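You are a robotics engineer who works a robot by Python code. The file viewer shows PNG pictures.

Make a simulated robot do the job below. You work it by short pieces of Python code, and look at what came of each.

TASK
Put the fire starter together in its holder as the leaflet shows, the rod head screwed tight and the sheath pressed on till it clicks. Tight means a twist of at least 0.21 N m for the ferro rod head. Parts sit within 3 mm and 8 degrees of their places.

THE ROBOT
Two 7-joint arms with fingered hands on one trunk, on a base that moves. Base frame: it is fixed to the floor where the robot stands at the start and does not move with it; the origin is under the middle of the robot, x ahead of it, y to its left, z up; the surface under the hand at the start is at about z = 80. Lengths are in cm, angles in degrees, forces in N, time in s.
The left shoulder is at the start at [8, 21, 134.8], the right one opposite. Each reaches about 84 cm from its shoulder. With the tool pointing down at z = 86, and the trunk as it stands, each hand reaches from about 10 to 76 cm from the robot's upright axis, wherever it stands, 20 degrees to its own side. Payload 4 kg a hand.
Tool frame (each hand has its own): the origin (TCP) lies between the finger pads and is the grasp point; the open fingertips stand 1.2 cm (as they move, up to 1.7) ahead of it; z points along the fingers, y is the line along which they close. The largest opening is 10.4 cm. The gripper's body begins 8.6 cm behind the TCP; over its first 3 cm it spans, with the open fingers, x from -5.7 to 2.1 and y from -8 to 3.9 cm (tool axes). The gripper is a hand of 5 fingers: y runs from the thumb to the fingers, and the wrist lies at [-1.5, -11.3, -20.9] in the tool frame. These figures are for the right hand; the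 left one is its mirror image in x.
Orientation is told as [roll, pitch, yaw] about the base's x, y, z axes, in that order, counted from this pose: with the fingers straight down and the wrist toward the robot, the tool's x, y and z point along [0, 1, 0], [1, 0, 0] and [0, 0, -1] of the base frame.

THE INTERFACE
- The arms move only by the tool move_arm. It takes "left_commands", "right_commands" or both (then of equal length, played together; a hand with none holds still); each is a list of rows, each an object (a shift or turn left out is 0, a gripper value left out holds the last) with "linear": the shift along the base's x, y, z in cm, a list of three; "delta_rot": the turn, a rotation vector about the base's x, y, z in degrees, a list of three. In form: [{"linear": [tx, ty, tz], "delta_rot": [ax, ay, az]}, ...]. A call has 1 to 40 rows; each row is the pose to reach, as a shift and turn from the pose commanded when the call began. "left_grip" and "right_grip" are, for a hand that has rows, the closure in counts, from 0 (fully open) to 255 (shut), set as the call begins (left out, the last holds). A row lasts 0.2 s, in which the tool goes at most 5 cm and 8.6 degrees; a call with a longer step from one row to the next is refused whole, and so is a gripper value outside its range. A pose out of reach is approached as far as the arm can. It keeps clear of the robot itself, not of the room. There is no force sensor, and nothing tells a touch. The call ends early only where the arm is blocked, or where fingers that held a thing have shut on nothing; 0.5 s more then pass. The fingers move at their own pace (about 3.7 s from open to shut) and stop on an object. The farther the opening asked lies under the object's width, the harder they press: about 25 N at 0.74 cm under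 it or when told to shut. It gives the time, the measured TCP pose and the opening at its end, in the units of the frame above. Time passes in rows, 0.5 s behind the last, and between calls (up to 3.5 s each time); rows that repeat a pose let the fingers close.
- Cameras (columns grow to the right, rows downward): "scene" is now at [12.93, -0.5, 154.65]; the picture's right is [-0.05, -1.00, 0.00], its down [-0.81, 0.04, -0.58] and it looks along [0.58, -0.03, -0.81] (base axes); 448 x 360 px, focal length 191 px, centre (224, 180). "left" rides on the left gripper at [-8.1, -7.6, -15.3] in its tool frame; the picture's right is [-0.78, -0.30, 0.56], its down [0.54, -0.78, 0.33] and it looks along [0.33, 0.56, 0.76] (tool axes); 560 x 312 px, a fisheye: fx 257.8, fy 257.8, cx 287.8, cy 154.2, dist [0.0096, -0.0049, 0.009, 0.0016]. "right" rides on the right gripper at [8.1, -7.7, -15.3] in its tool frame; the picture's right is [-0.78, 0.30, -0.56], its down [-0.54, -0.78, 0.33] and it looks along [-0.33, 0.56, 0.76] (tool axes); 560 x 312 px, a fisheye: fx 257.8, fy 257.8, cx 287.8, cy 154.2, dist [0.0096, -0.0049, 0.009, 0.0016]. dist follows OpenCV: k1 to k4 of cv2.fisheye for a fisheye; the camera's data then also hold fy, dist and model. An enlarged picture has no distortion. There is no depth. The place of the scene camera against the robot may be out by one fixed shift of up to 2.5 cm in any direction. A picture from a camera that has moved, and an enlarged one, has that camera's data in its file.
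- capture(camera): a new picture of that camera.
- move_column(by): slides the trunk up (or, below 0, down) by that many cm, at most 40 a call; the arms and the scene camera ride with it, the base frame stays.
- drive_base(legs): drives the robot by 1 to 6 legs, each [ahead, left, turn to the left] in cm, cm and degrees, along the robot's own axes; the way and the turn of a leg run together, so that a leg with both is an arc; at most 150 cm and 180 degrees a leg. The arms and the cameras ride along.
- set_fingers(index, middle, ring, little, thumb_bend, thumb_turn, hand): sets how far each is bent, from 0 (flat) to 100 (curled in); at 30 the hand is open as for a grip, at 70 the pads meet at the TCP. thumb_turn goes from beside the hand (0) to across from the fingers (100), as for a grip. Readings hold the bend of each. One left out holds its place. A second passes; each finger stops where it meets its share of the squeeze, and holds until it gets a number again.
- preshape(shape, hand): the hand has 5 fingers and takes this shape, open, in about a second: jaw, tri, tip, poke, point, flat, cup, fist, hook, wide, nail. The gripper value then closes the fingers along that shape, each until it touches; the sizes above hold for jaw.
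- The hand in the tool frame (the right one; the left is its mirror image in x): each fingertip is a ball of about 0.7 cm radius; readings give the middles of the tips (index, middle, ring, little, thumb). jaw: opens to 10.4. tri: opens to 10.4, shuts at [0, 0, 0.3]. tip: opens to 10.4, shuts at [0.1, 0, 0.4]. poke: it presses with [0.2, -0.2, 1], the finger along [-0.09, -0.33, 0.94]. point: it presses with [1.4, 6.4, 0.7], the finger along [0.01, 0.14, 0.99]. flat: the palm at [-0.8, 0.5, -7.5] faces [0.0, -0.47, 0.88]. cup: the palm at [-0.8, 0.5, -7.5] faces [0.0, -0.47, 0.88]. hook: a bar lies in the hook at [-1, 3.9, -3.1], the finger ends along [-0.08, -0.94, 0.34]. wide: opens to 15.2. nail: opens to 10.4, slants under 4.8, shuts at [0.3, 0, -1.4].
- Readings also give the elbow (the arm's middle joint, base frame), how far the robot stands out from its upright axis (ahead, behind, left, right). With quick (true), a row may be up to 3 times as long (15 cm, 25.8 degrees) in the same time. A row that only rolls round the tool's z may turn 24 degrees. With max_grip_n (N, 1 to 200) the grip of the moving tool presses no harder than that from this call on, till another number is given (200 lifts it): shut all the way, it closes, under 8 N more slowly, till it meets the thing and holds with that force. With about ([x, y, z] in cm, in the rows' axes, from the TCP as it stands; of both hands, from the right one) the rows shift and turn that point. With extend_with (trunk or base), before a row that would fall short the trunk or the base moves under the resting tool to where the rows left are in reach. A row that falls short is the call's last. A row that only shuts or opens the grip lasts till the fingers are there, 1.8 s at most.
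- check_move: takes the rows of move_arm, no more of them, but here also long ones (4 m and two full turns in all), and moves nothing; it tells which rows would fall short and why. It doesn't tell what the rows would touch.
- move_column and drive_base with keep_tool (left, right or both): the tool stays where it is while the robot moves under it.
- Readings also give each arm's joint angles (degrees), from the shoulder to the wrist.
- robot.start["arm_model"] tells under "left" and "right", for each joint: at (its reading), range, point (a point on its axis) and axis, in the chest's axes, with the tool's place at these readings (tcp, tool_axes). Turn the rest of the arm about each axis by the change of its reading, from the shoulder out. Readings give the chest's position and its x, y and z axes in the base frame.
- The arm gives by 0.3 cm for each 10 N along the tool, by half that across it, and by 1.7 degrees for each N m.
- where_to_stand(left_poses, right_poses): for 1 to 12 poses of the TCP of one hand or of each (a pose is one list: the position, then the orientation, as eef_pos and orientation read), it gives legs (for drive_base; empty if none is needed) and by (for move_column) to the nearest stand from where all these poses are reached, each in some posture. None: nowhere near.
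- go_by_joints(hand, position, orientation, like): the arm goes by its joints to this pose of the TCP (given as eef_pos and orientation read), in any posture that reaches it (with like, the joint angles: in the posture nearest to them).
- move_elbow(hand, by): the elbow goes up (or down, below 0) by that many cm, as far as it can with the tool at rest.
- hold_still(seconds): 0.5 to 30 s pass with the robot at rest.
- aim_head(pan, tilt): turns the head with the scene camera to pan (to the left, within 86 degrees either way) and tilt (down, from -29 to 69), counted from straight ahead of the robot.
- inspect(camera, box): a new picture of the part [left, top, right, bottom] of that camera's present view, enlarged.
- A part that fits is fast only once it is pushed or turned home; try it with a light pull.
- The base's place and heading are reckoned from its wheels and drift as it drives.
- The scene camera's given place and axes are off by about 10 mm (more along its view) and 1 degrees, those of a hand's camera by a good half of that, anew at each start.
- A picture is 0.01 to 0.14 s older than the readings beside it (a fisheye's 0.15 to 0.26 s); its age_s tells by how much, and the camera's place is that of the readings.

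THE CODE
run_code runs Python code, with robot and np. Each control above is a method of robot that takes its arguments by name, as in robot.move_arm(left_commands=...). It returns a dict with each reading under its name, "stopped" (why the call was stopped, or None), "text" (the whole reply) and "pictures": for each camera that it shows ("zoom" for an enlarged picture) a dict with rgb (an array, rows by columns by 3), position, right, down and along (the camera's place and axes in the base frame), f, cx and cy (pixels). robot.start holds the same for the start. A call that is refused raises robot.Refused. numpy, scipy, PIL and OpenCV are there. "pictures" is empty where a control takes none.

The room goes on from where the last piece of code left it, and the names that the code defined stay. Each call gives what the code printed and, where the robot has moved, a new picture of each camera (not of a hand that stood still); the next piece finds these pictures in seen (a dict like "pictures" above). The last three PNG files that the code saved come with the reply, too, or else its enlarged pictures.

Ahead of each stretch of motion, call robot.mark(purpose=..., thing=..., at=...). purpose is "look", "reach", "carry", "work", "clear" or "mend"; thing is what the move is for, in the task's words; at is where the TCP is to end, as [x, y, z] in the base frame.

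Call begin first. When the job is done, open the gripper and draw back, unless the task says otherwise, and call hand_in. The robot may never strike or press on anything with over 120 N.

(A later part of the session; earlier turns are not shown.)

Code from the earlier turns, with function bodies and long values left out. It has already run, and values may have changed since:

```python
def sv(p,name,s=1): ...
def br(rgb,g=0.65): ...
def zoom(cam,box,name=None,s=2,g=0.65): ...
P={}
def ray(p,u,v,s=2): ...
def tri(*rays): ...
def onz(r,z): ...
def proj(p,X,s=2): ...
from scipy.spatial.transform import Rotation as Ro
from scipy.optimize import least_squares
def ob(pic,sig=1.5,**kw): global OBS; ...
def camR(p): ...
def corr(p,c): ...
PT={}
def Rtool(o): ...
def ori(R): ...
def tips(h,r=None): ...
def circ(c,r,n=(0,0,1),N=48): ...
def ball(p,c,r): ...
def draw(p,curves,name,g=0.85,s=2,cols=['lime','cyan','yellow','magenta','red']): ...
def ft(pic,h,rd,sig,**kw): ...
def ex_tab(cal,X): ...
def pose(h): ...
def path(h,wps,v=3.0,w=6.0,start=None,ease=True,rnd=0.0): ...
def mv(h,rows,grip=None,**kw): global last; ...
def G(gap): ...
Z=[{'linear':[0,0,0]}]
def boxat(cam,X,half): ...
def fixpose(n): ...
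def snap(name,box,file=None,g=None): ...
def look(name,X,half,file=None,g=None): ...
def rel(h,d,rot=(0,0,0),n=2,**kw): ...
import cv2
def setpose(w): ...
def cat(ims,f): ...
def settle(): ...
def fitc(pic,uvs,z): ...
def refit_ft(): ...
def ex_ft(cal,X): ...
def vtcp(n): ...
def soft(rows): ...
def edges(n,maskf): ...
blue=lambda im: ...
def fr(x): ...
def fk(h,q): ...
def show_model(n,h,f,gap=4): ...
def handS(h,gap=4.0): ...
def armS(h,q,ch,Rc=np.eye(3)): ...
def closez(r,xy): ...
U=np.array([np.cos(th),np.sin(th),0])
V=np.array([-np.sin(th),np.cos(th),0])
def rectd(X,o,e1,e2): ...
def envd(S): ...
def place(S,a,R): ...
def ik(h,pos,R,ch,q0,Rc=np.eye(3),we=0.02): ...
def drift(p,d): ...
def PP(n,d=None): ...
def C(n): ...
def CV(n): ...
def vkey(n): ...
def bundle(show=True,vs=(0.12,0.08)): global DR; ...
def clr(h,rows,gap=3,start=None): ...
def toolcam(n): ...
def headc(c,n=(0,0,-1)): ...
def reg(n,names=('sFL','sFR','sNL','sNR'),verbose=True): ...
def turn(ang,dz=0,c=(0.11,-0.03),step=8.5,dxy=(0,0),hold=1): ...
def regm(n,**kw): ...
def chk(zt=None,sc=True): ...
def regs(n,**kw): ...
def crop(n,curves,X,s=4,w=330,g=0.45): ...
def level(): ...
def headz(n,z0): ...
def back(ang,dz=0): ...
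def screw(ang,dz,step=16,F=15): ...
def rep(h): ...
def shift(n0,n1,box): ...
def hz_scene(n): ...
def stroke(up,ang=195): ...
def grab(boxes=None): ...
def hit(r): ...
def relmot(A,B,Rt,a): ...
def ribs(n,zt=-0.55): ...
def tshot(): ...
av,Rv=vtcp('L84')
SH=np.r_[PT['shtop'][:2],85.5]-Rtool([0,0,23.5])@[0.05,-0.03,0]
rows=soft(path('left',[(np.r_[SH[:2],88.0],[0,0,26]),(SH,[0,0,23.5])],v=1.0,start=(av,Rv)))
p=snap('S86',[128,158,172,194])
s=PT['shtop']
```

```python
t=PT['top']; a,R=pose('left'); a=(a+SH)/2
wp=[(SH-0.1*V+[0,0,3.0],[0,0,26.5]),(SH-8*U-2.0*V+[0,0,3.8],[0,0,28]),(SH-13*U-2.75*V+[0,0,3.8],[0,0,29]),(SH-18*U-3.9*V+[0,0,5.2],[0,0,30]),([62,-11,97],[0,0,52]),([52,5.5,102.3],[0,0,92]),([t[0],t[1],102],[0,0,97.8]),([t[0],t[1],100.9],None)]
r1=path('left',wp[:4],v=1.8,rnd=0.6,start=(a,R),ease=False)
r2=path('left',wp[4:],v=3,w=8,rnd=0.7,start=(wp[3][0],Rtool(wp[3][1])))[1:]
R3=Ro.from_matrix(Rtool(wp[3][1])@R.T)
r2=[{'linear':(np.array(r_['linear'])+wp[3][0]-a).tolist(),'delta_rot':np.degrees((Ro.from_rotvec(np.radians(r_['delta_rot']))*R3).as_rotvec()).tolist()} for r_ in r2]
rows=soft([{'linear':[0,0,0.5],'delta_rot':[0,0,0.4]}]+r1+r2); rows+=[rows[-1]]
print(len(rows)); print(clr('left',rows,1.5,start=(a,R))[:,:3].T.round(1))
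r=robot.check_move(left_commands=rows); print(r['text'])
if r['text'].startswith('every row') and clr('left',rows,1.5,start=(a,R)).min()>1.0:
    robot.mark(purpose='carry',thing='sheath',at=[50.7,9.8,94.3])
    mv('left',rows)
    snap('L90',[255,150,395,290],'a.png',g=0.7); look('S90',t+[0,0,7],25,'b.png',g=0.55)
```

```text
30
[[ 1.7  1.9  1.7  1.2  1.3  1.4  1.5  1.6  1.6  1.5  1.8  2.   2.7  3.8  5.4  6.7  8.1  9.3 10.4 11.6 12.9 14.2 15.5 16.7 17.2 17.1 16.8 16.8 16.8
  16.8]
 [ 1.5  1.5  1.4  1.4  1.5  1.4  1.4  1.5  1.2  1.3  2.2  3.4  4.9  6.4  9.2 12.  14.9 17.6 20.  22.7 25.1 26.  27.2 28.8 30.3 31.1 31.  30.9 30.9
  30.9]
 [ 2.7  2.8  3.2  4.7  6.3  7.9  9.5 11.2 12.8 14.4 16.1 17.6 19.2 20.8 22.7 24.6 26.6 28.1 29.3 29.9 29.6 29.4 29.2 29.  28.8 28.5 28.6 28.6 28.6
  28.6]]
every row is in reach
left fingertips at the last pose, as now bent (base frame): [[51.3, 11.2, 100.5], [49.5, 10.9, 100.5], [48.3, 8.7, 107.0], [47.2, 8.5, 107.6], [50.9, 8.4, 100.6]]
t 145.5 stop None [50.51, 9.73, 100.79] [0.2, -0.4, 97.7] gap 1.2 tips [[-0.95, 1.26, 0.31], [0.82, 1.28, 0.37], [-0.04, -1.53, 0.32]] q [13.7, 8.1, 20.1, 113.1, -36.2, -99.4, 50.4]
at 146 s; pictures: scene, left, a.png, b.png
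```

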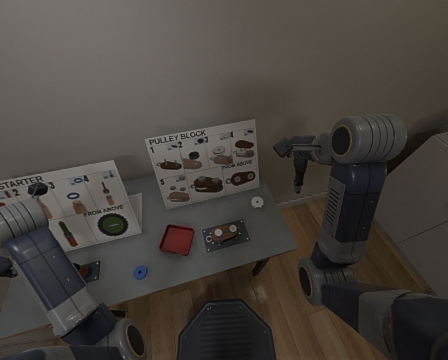

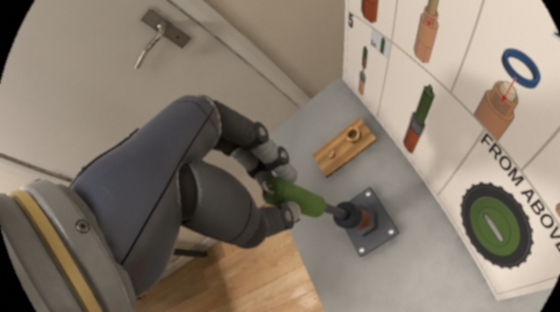

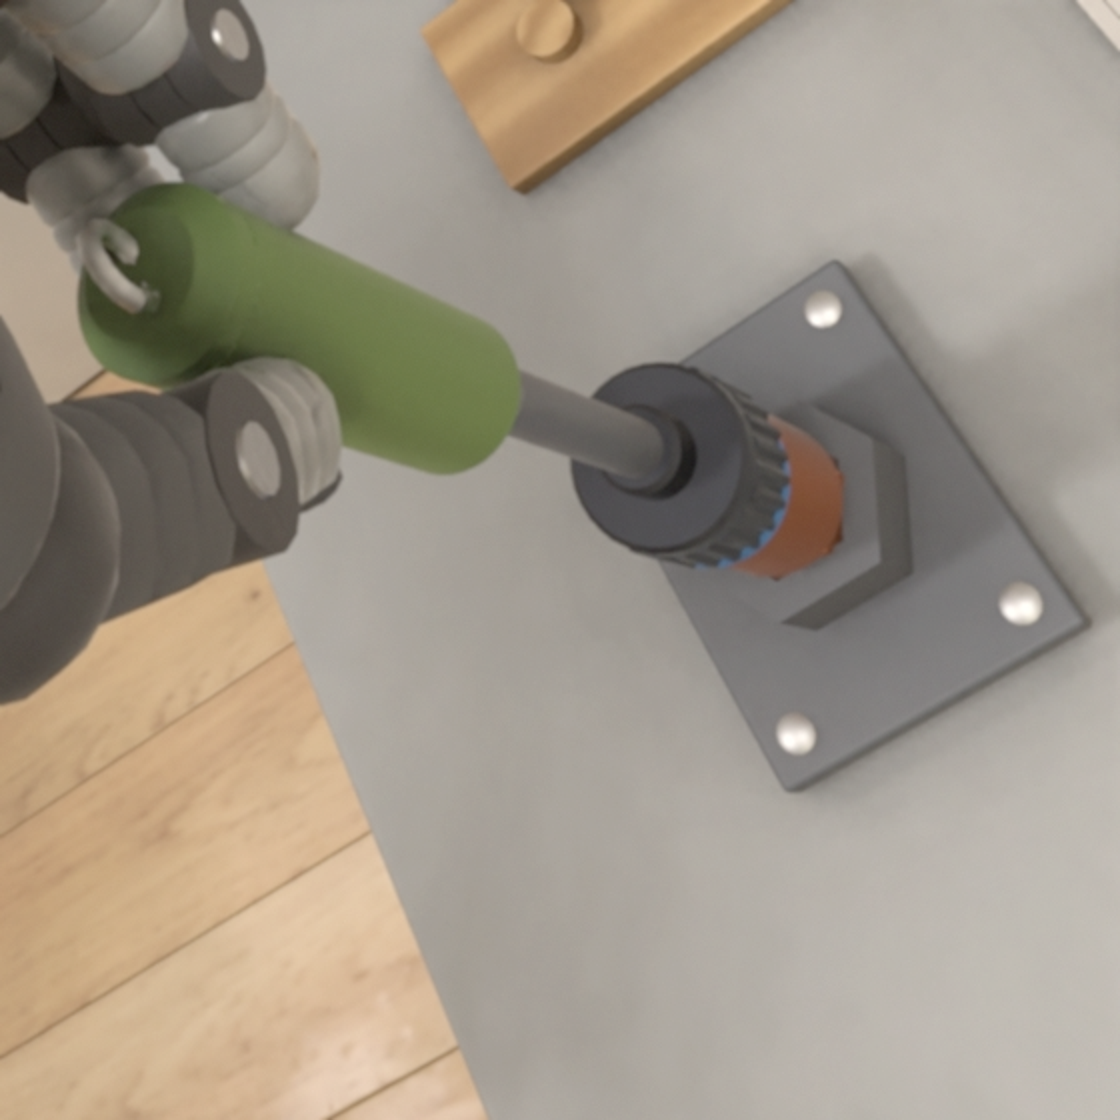

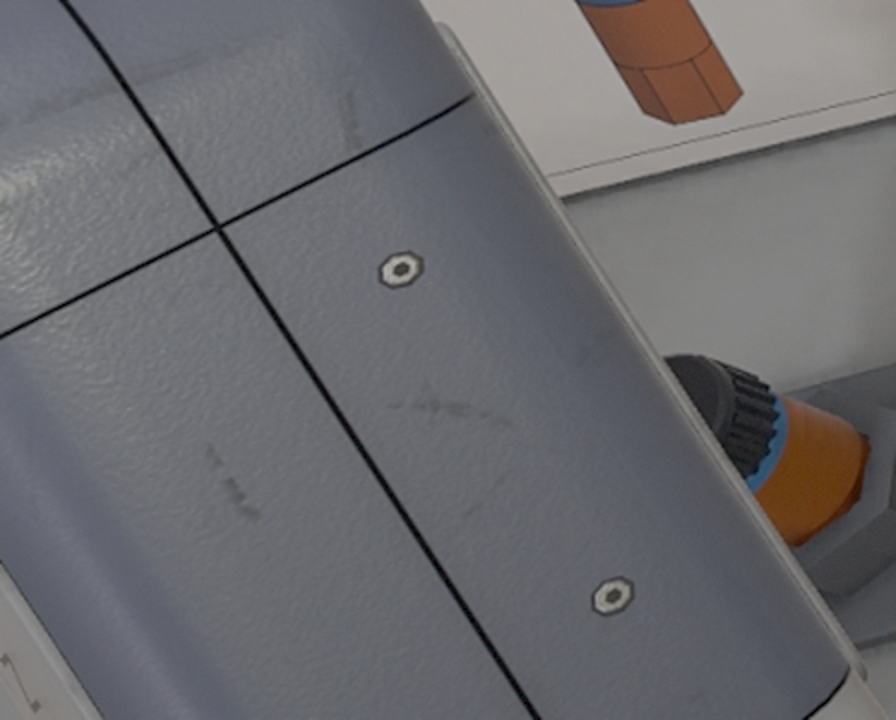

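```python
ob('L90',1.5,sFL=(823,309),sFR=(1020,604),sNR=(796,733),wNR=(512,187),wNL=(422,33),peg=(545,27))
setpose(0.5); bundle(show=['top']); a,Rt=vtcp('L90'); print(a,ori(Rt)); t=PT['top']
green=lambda im:(im[...,1]-im[...,2]>0.25*im[...,1])&(im[...,1]>1.03*im[...,0])
def sdf(q,n,r,L):
    h=q@n; rr=np.sqrt(np.maximum((q**2).sum(-1)-h*h,0))
    return np.maximum.reduce([rr-r,-h,h-L-0.33,((rr-r)*0.64+(h-L)*0.77),((rr-r)-h+0.06)*.707])
def shfit(n,p,x0,up,prior):
    e=edges(n,green)[::3]; rs=[ray(p,*uv) for uv in e]; O=np.array([r[0] for r in rs]);D=np.array([r[1] for r in rs]); s0=((x0[:3]+3*np.array([0,0,up])-O)*D).sum(1)
    XS=O[:,None]+D[:,None]*(s0[:,None]+np.linspace(-4.5,4.5,700))[...,None]
    def f(x):
        nn=np.array([x[3],x[4],up]);nn=nn/np.linalg.norm(nn); d=sdf(XS-x[:3],nn,x[5],x[6]).min(1)/0.015
        return np.r_[np.sign(d)*np.sqrt(np.log1p(d*d))*0.3,prior(x)]
    s=least_squares(f,x0,diff_step=None,x_scale=0.05); return s.x
s=PT['shtop']
x1=shfit('L81',CV('L81'),np.r_[s[:2],80.1,0,0,1.05,6.2],1,lambda x:np.r_[x[3:5]/0.002,(x[:2]-s[:2])/0.05]); print('on table',x1)
x2=shfit('L90',toolcam('L90'),np.r_[0,0,5.35,0,0,x1[5:]],-1,lambda x:np.r_[(x[5]-x1[5])/0.01,(x[6]-x1[6])/0.04,(x[2]-(85.46-x1[2]))/0.15,(x[:2]+x[3:5]*5-[-0.05,-0.03])/0.08]); print('in tool',x2)
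nn=np.array([x2[3],x2[4],-1]); nn/=np.linalg.norm(nn); bw=a+Rt@x2[:3]; nw=Rt@nn; print('bottom',bw,'axis',nw,'rod',t)
draw(CV('L90'),[circ(bw,x2[5],nw),circ(bw+nw*x2[6],x2[5],nw)]+headc([t[0],t[1],88.85],(0,0,1))[:3],'a.png',g=0.6)
e1,e2=onz(ray(CV('L90'),128,252),bw[2]+x2[6]+.4),onz(ray(CV('L90'),146,302),bw[2]+x2[6]+.4); print('eyelet',np.degrees(np.arctan2(*(e1-e2)[1::-1])),(e1+e2)/2)
```

```text
drift [ 0.073 -0.429  0.024]
L [-0.42  0.45 -0.01  0.2   0.54  0.02] +- [0.1  0.11 0.1  0.05 0.05 0.09]
R [ 0.21 -0.51 -0.25 -0.38  0.09  0.4 ] +- [0.14 0.11 0.11 0.08 0.09 0.11]
S [ 0.74  0.04  0.09 -0.78 -0.71  2.71] +- [0.14 0.13 0.12 0.17 0.18 0.13]
top [50.64  9.79 87.85] [0.07 0.07 0.1 ]
cost 68.84785561993976 370
[ 50.503   9.733 100.87 ] [ 0.072 -0.333 97.721]
on table [86.071 -6.938 80.005 -0.001  0.001  1.017  6.375]
in tool [ 0.012 -0.123  5.422 -0.005  0.017  1.011  6.385]
bottom [50.497  9.64  95.447] axis [0.005 0.012 1.   ] rod [50.637  9.789 87.845]
eyelet 101.30993247402064 [ 50.54   9.64 102.23]
at 146 s; pictures: a.png
```

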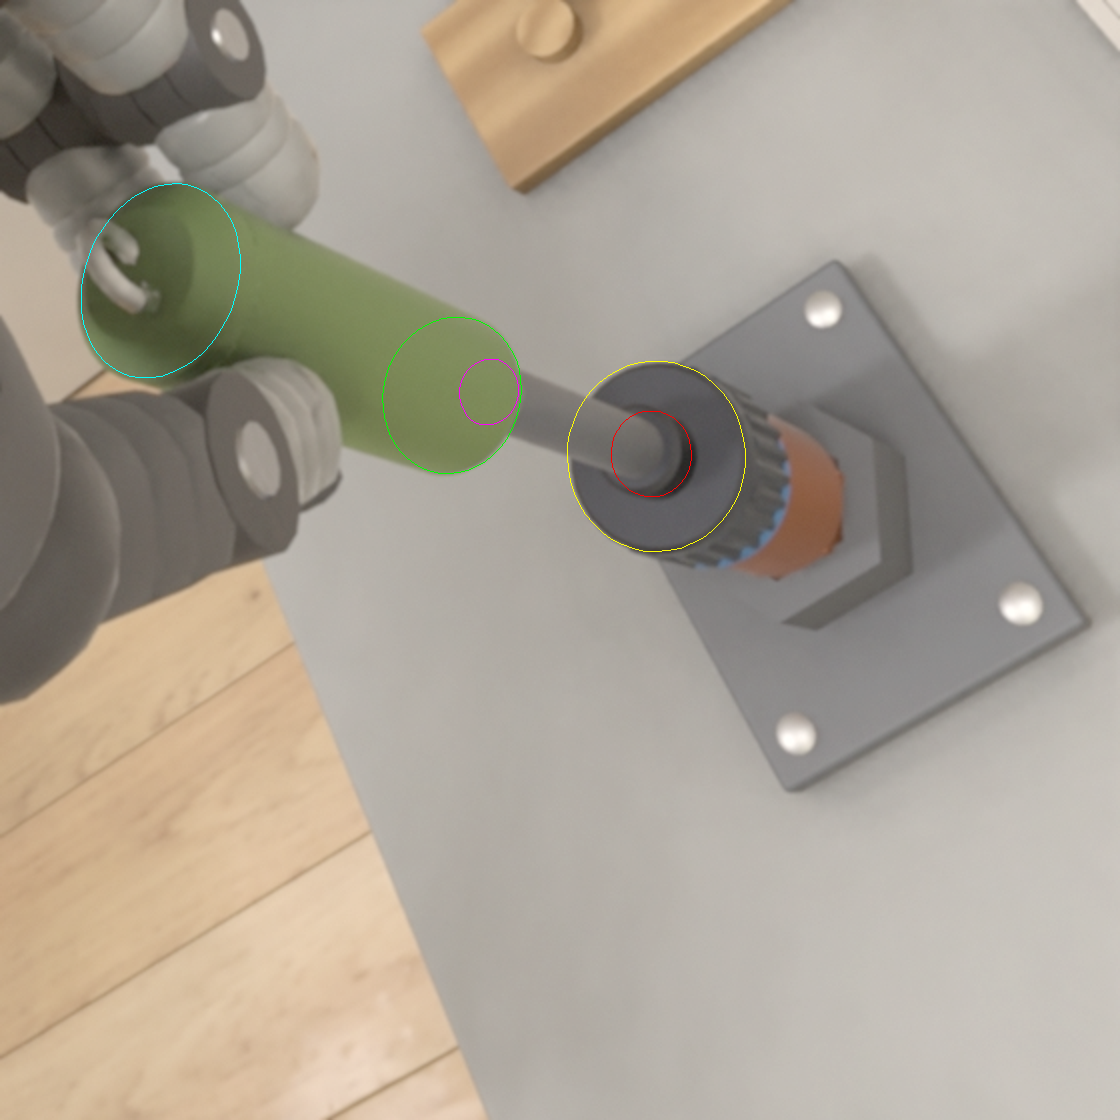

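```python
rr=[0.6,-0.25,0.5]
mv('left',[{'linear':[0.135,0.07,z],'delta_rot':rr} for z in (-0.25,-0.55,-0.9,-1.3,-1.8,-2.0,-2.0)])
def shchk(n,f='a.png'):
    snap(n,[255,150,395,290]); a,Rt=reg(n); bw=a+Rt@x2[:3]; nw=Rt@nn; print('bottom if unslipped',bw.round(2),nw)
    draw(CV(n),[circ(bw,x2[5],nw),circ(bw+nw*x2[6],x2[5],nw),circ([t[0],t[1],88.73],1.49)],f,g=0.6)
shchk('L91')
```

```text
t 147.0 stop None [50.84, 9.81, 98.93] [0.2, -0.8, 98.2] gap 1.2 tips [[-0.95, 1.26, 0.31], [0.82, 1.28, 0.37], [-0.04, -1.53, 0.32]] q [13.1, 5.9, 19.9, 110.7, -35.9, -96.2, 54.3]
L91 3 screws, res 1.2 TCP [50.76  9.93 99.  ] [ 0.2 -0.9 98.2] neck in tool [ 0.09 -0.29 11.15]
bottom if unslipped [50.73  9.88 93.57] [0.009 0.002 1.   ]
at 147 s; pictures: scene, left, a.png
```

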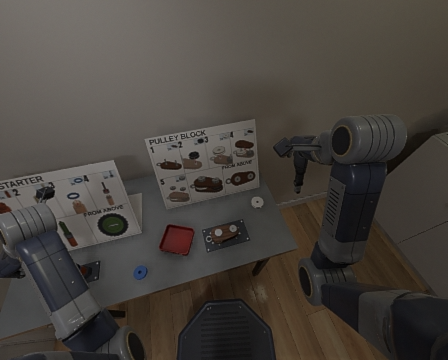

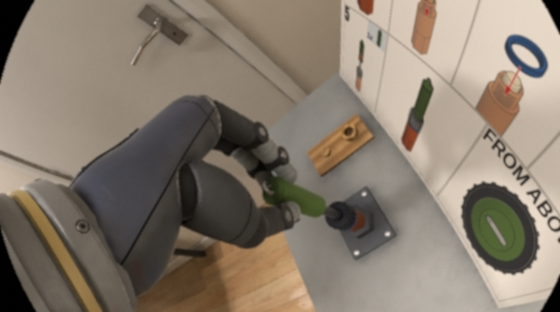

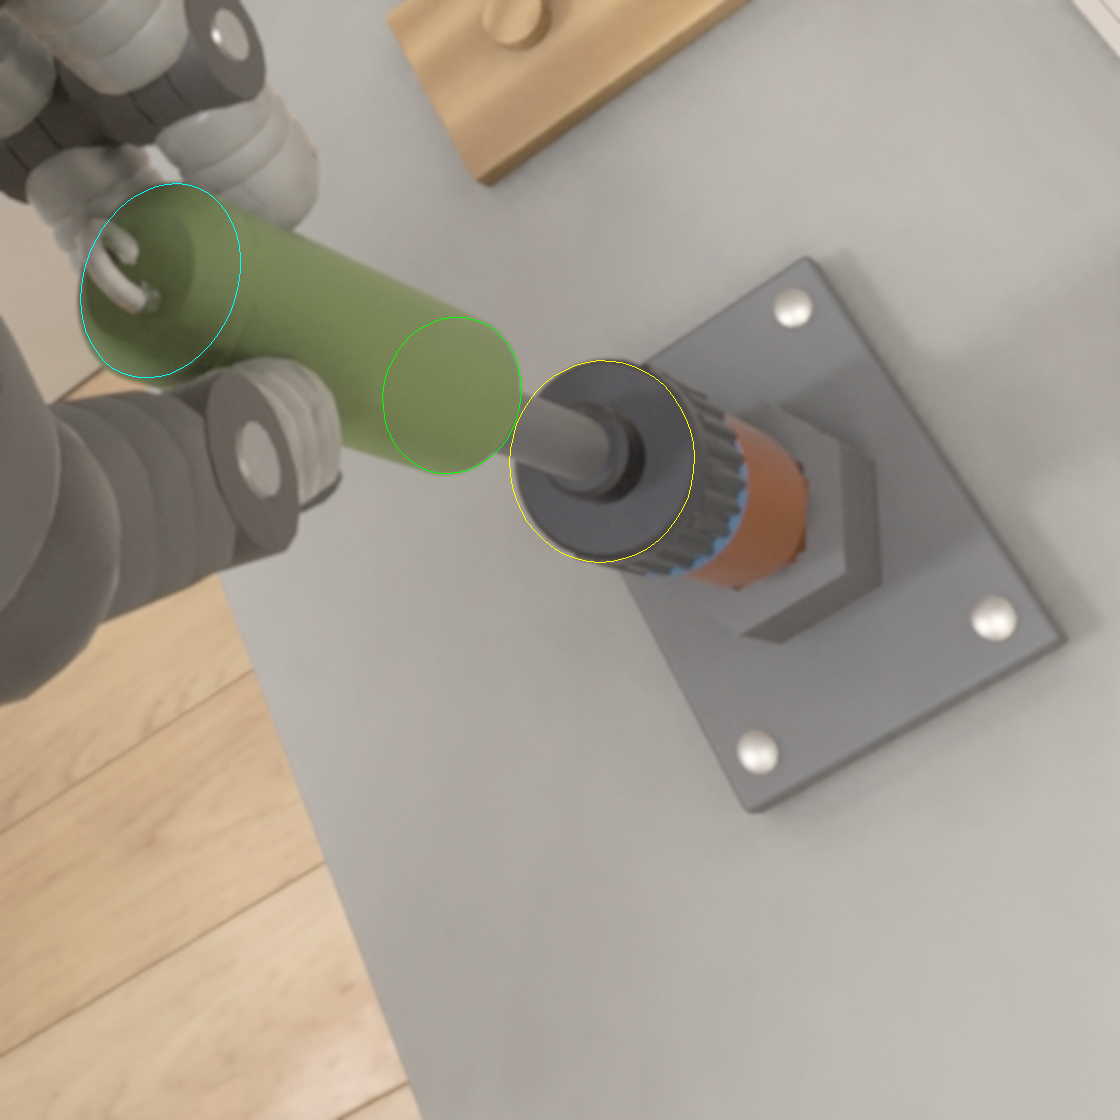

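```python
mv('left',[{'linear':[-0.06,-0.09,z],'delta_rot':[0,-0.25,0]} for z in (-0.7,-1.7,-2.7,-3.3,-3.6,-3.7,-3.7)],grip=255,max_grip_n=22)
shchk('L92')
```

```text
t 148.5 stop None [50.79, 9.77, 95.34] [-0.3, -0.6, 98.3] gap 1.09 tips [[-0.84, 1.24, 0.41], [0.85, 1.2, 0.42], [-0.06, -1.37, 0.22]] q [12.6, 1.9, 19.7, 106.7, -34.3, -90.3, 59.9]
L92 3 screws, res 1.3 TCP [50.73  9.81 95.32] [-0.3 -0.6 98.3] neck in tool [ 0.13 -0.09  7.48]
bottom if unslipped [50.75  9.75 89.9 ] [-0.001  0.006  1.   ]
at 149 s; pictures: scene, left, a.png
```

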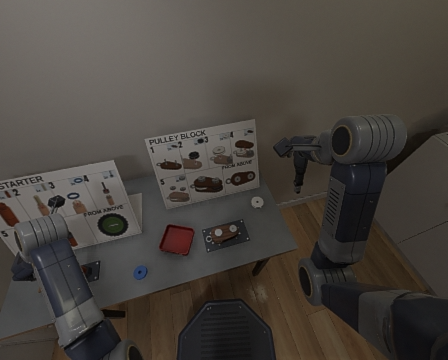

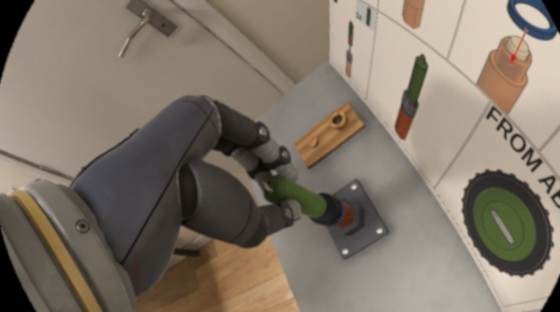

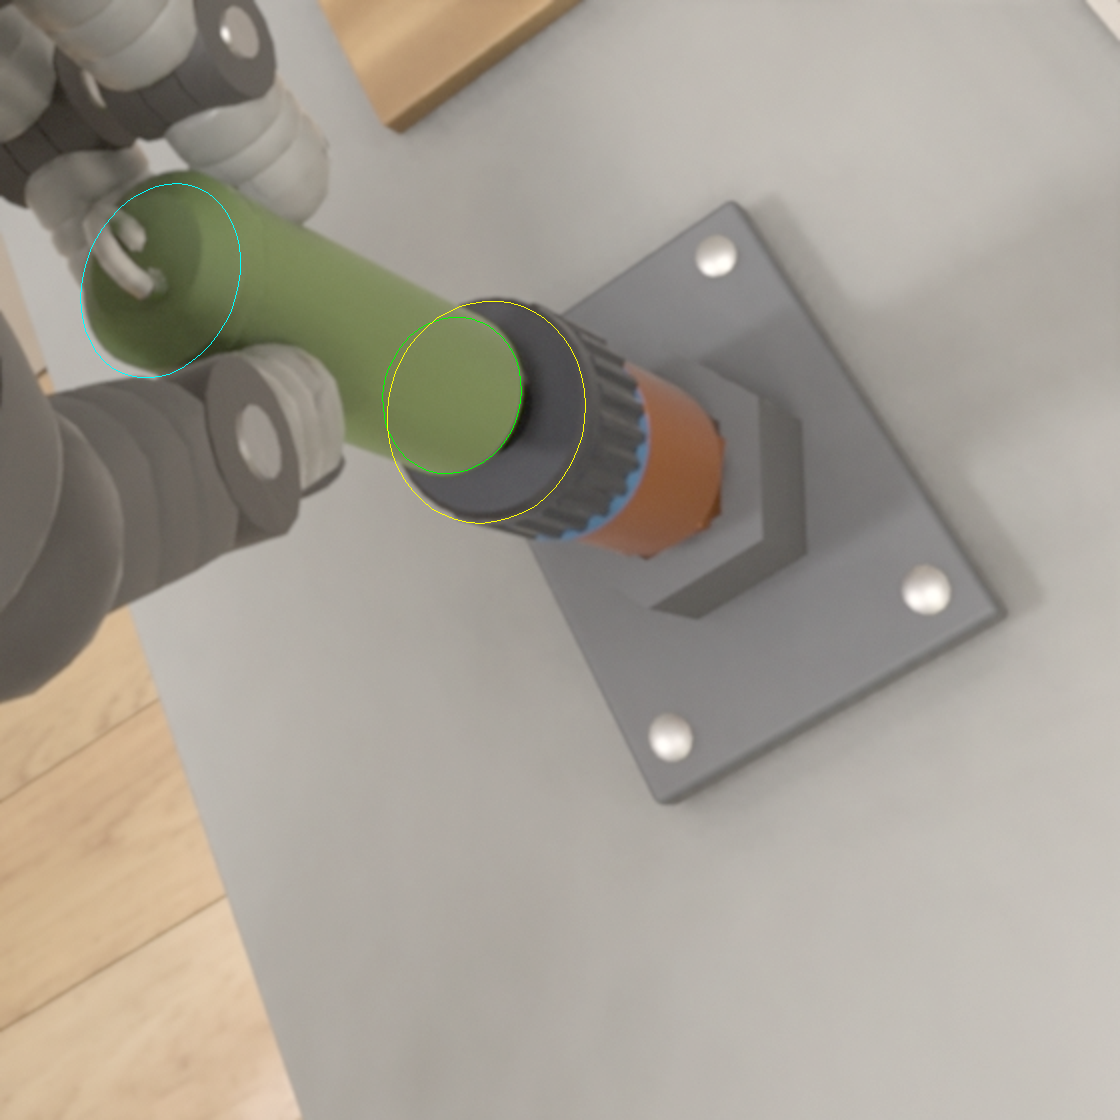

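```python
robot.mark(purpose='work',thing='sheath',at=[50.65,9.75,94.2])
mv('left',[{'linear':[-0.11,-0.04,z]} for z in (-0.25,-0.5,-0.75,-1.0,-1.2,-1.35,-1.35)])
shchk('L93'); snap('L94',[280,165,360,245],'b.png',g=0.55); look('S94',t+[0,0,2],22,'c.png',g=0.5)
```

```text
t 150.2 stop None [50.68, 9.74, 94.16] [-0.5, -0.9, 98.1] gap 1.12 tips [[-0.84, 1.24, 0.41], [0.9, 1.22, 0.38], [-0.06, -1.37, 0.22]] q [12.4, 0.7, 19.5, 105.4, -34.1, -88.3, 61.8]
L93 3 screws, res 1.2 TCP [50.68  9.74 94.17] [-0.5 -0.9 98.1] neck in tool [ 0.1  -0.05  6.33]
bottom if unslipped [50.73  9.71 88.75] [-0.004  0.     1.   ]
at 150 s; pictures: scene, left, a.png, b.png, c.png
```

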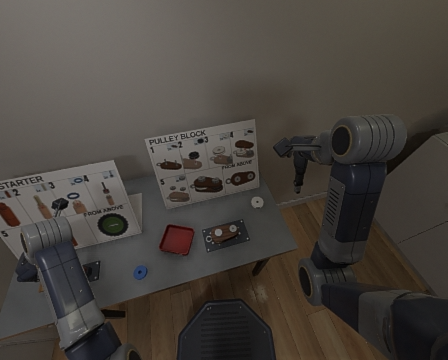

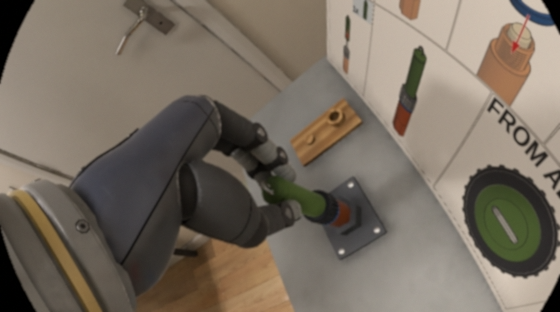

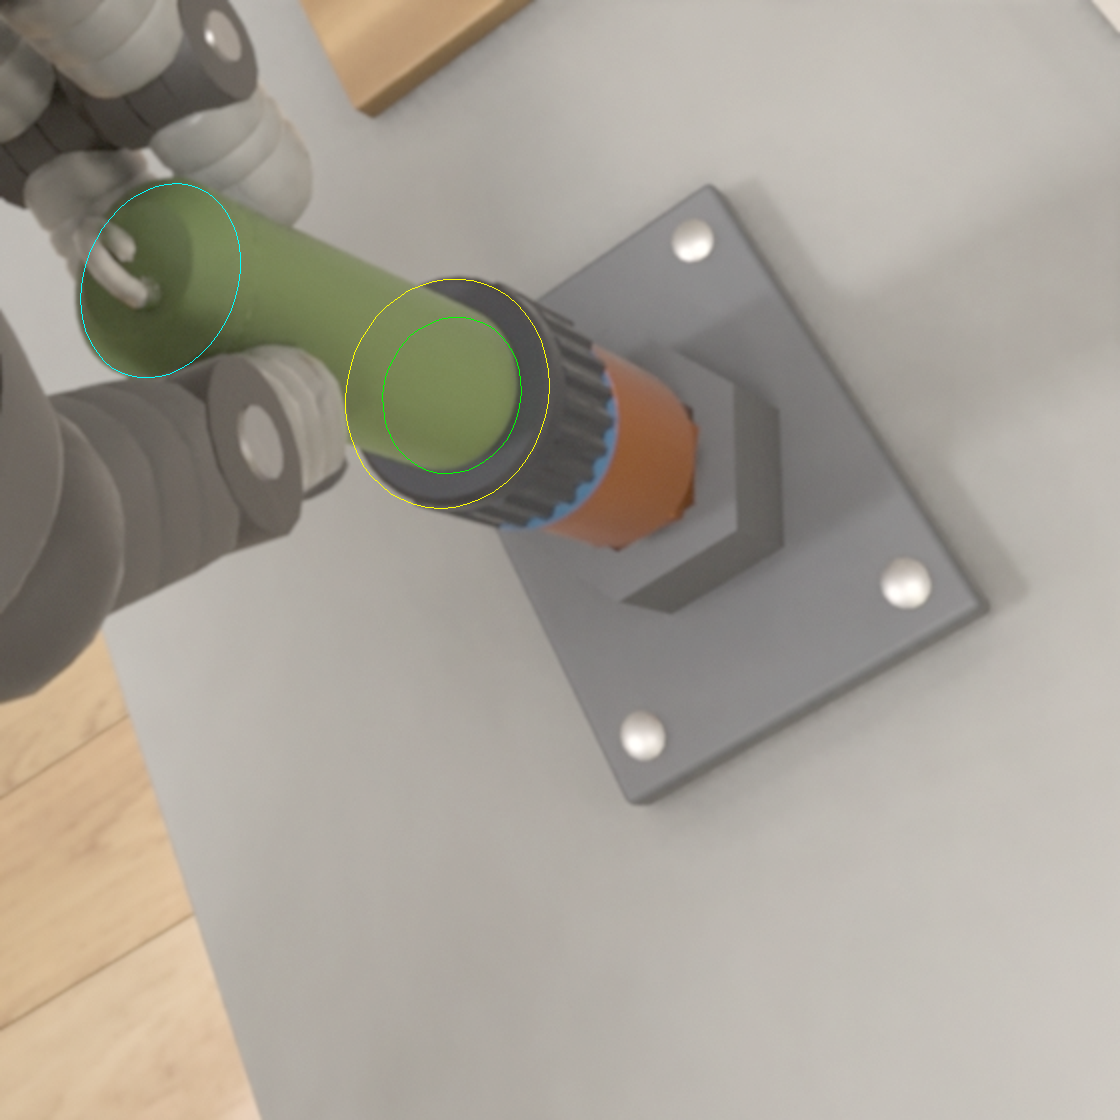

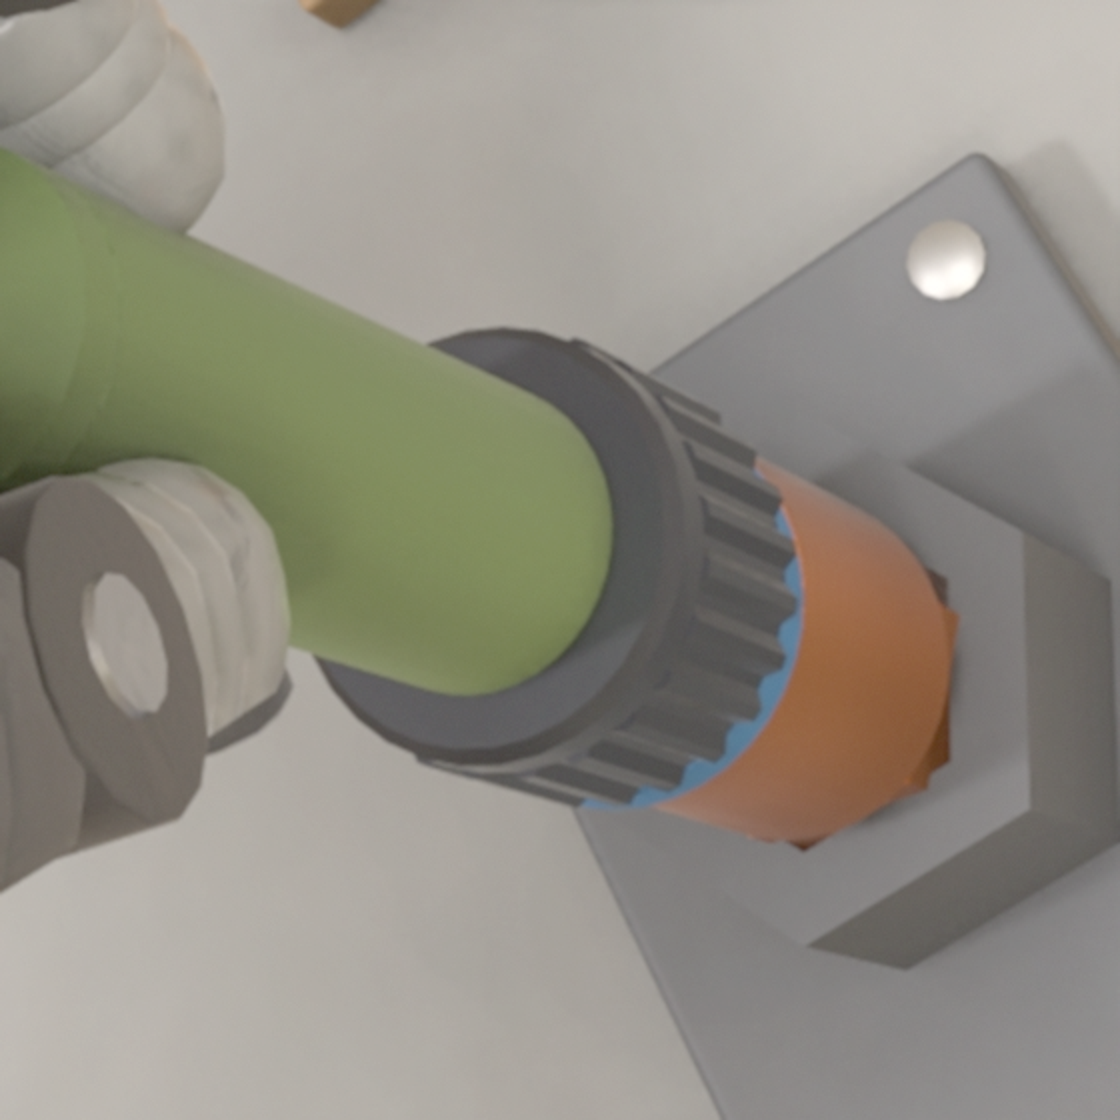

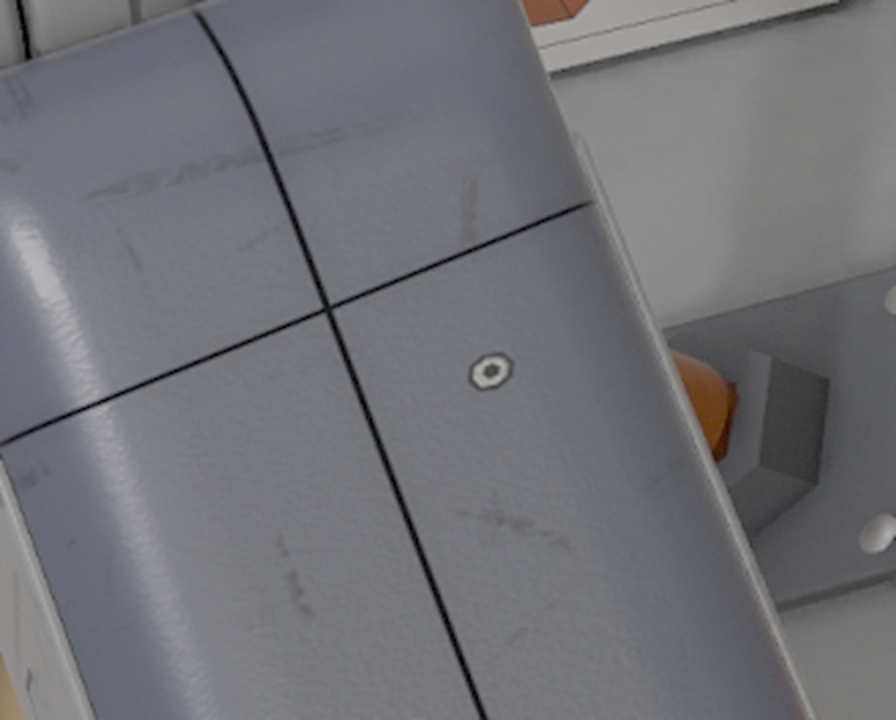

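```python
def shf(n0,n1,box):
    g=[cv2.resize(cv2.GaussianBlur(np.sqrt(P[n]['rgb'].astype(np.float32)),(0,0),0.8),None,fx=4,fy=4,interpolation=cv2.INTER_CUBIC) for n in(n0,n1)]
    l,t_,r,b=[2*v for v in box]; m=130
    R=cv2.matchTemplate(g[1][t_-m:b+m,l-m:r+m],g[0][t_:b,l:r],cv2.TM_CCOEFF_NORMED); _,q,_,loc=cv2.minMaxLoc(R)
    return (np.array(loc)-m)/2.
gz2=proj(CV('L94'),t+[0,0,1.5])-proj(CV('L94'),t+[0,0,0.5])
def seat(n):
    snap(n,[280,165,360,245],'b.png',g=0.55)
    s1=shf('L94',n,(440,450,630,710)); s2=shf('L94',n,(680,450,830,790)); s3=shf('L94',n,(790,770,1050,980))
    print('sheath rise vs head',round((s1-s2)@gz2/(gz2@gz2),3),s1,s2,s3,gz2)
mv('left',[{'linear':[0,0,z]} for z in (-0.2,-0.4,-0.55,-0.55,-0.55)])
shchk('L95'); seat('L96')
```

```text
t 151.5 stop None [50.76, 9.56, 94.12] [-0.8, -1.2, 98.2] gap 1.11 tips [[-0.7, 1.29, 0.38], [0.9, 1.22, 0.38], [-0.06, -1.37, 0.22]] q [12.4, 0.5, 19.5, 105.1, -34.3, -87.7, 62.2]
L95 3 screws, res 1.5 TCP [50.7   9.74 94.15] [-0.8 -1.3 98.2] neck in tool [ 0.15 -0.09  6.3 ]
bottom if unslipped [50.77  9.75 88.73] [-0.008 -0.007  1.   ]
sheath rise vs head 0.013 [-5.5  6. ] [-5.5  8.5] [-6. 13.] [-68.561 -27.434]
at 152 s; pictures: scene, a.png, b.png
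```

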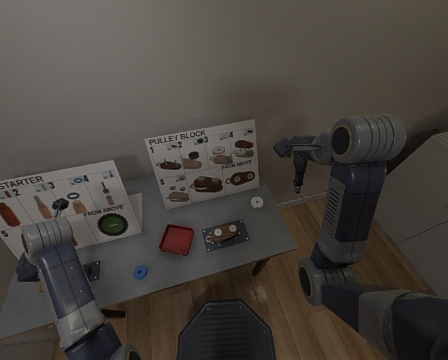

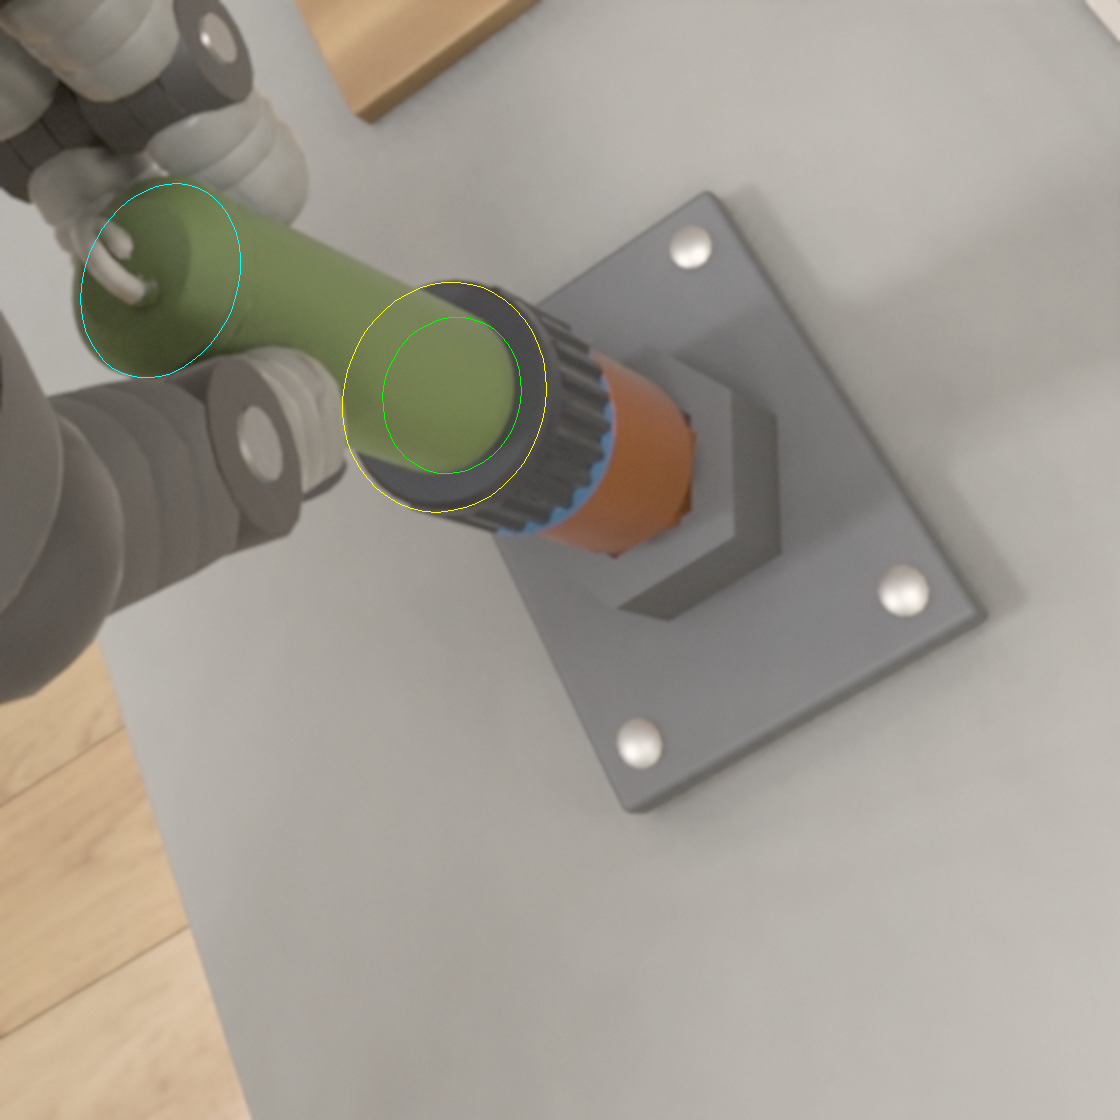

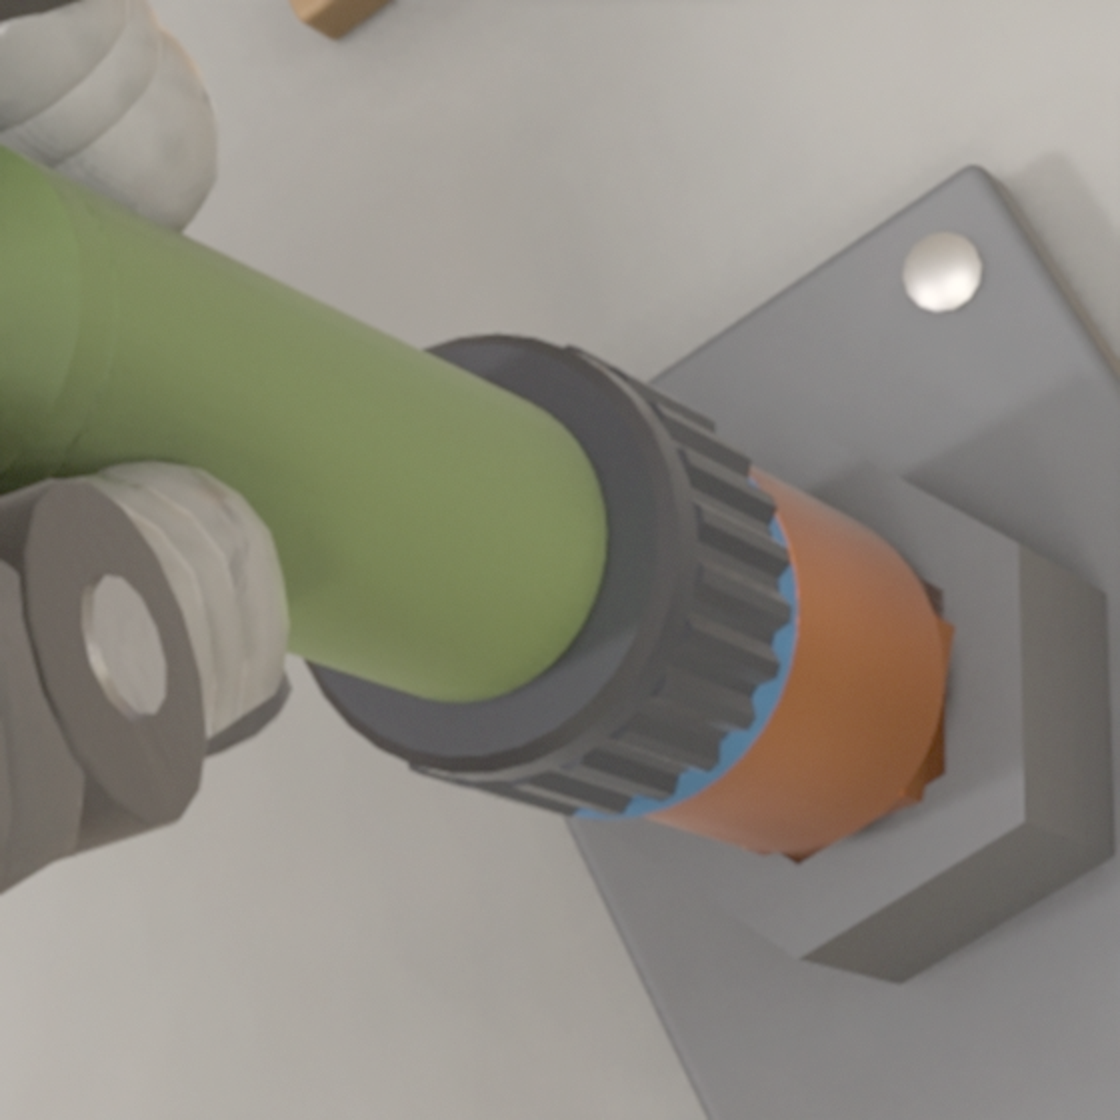

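```python
mv('left',[{'linear':[0,0,z]} for z in (0.45,0.8,0.95,1.02,1.02,1.02)])
shchk('L97'); seat('L98')
```

```text
t 152.9 stop None [50.77, 9.67, 94.42] [-0.4, -0.8, 98.2] gap 1.07 tips [[-0.82, 1.35, 0.43], [0.85, 1.28, 0.41], [0.01, -1.43, 0.25]] q [12.5, 0.8, 19.5, 105.7, -34.0, -88.8, 61.5]
L97 3 screws, res 1.6 TCP [50.69  9.71 94.31] [-0.4 -0.8 98.2] neck in tool [ 0.09 -0.01  6.47]
bottom if unslipped [50.73  9.67 88.89] [-0.002  0.003  1.   ]
sheath rise vs head -0.011 [ 5.5 -1.5] [ 5.  -2.5] [ 6.  -5.5] [-68.561 -27.434]
at 153 s; pictures: scene, a.png, b.png
```

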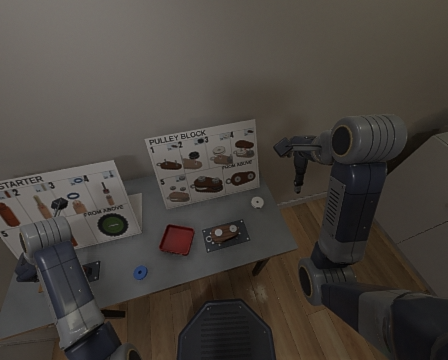

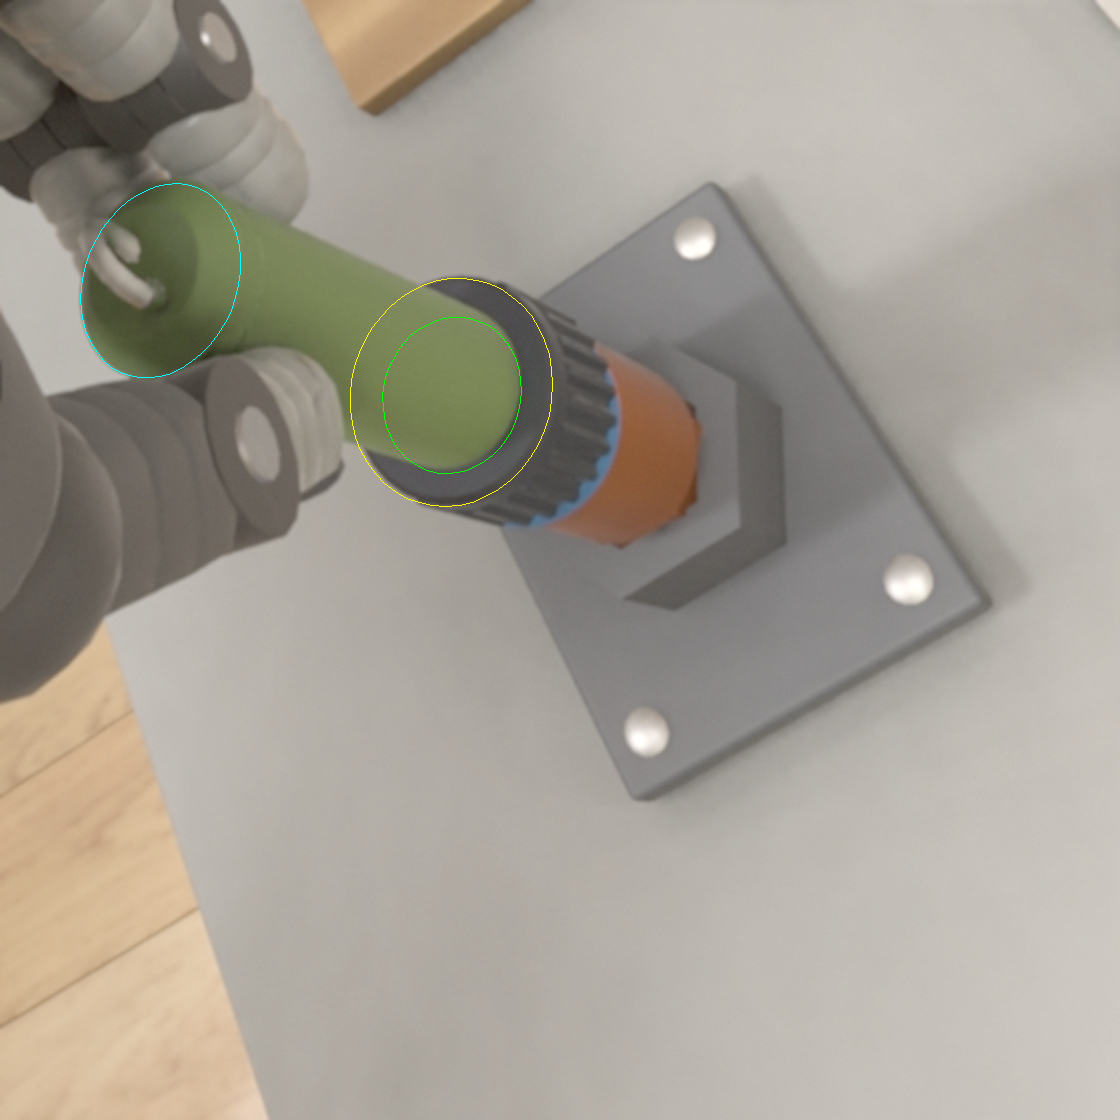

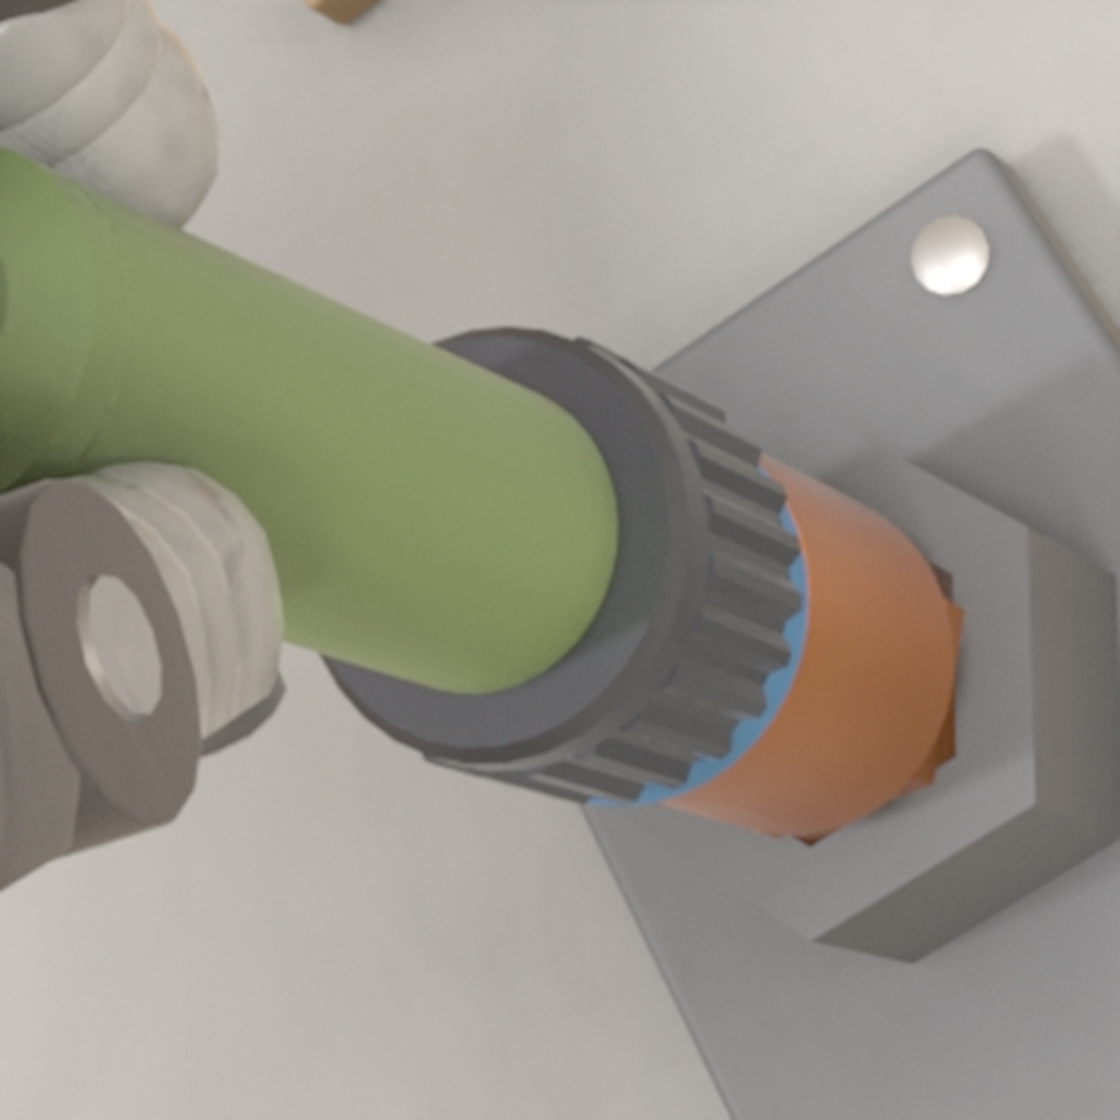

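```python
mv('left',[{'linear':[0,0,z]} for z in (0.12,0.2,0.2,0.2)])
shchk('L99'); seat('L100')
```

```text
t 153.8 stop None [50.78, 9.68, 94.44] [-0.3, -0.5, 98.1] gap 1.07 tips [[-0.66, 1.29, 0.46], [0.85, 1.28, 0.41], [0.01, -1.43, 0.25]] q [12.5, 0.9, 19.5, 105.8, -34.0, -88.9, 61.3]
L99 3 screws, res 1.3 TCP [50.7   9.77 94.35] [-0.3 -0.5 98.1] neck in tool [ 0.1  -0.03  6.5 ]
bottom if unslipped [50.73  9.7  88.93] [-0.001  0.007  1.   ]
sheath rise vs head -0.016 [7.  0.5] [ 6.5 -1.5] [ 7.5 -5.5] [-68.561 -27.434]
at 154 s; pictures: scene, a.png, b.png
```

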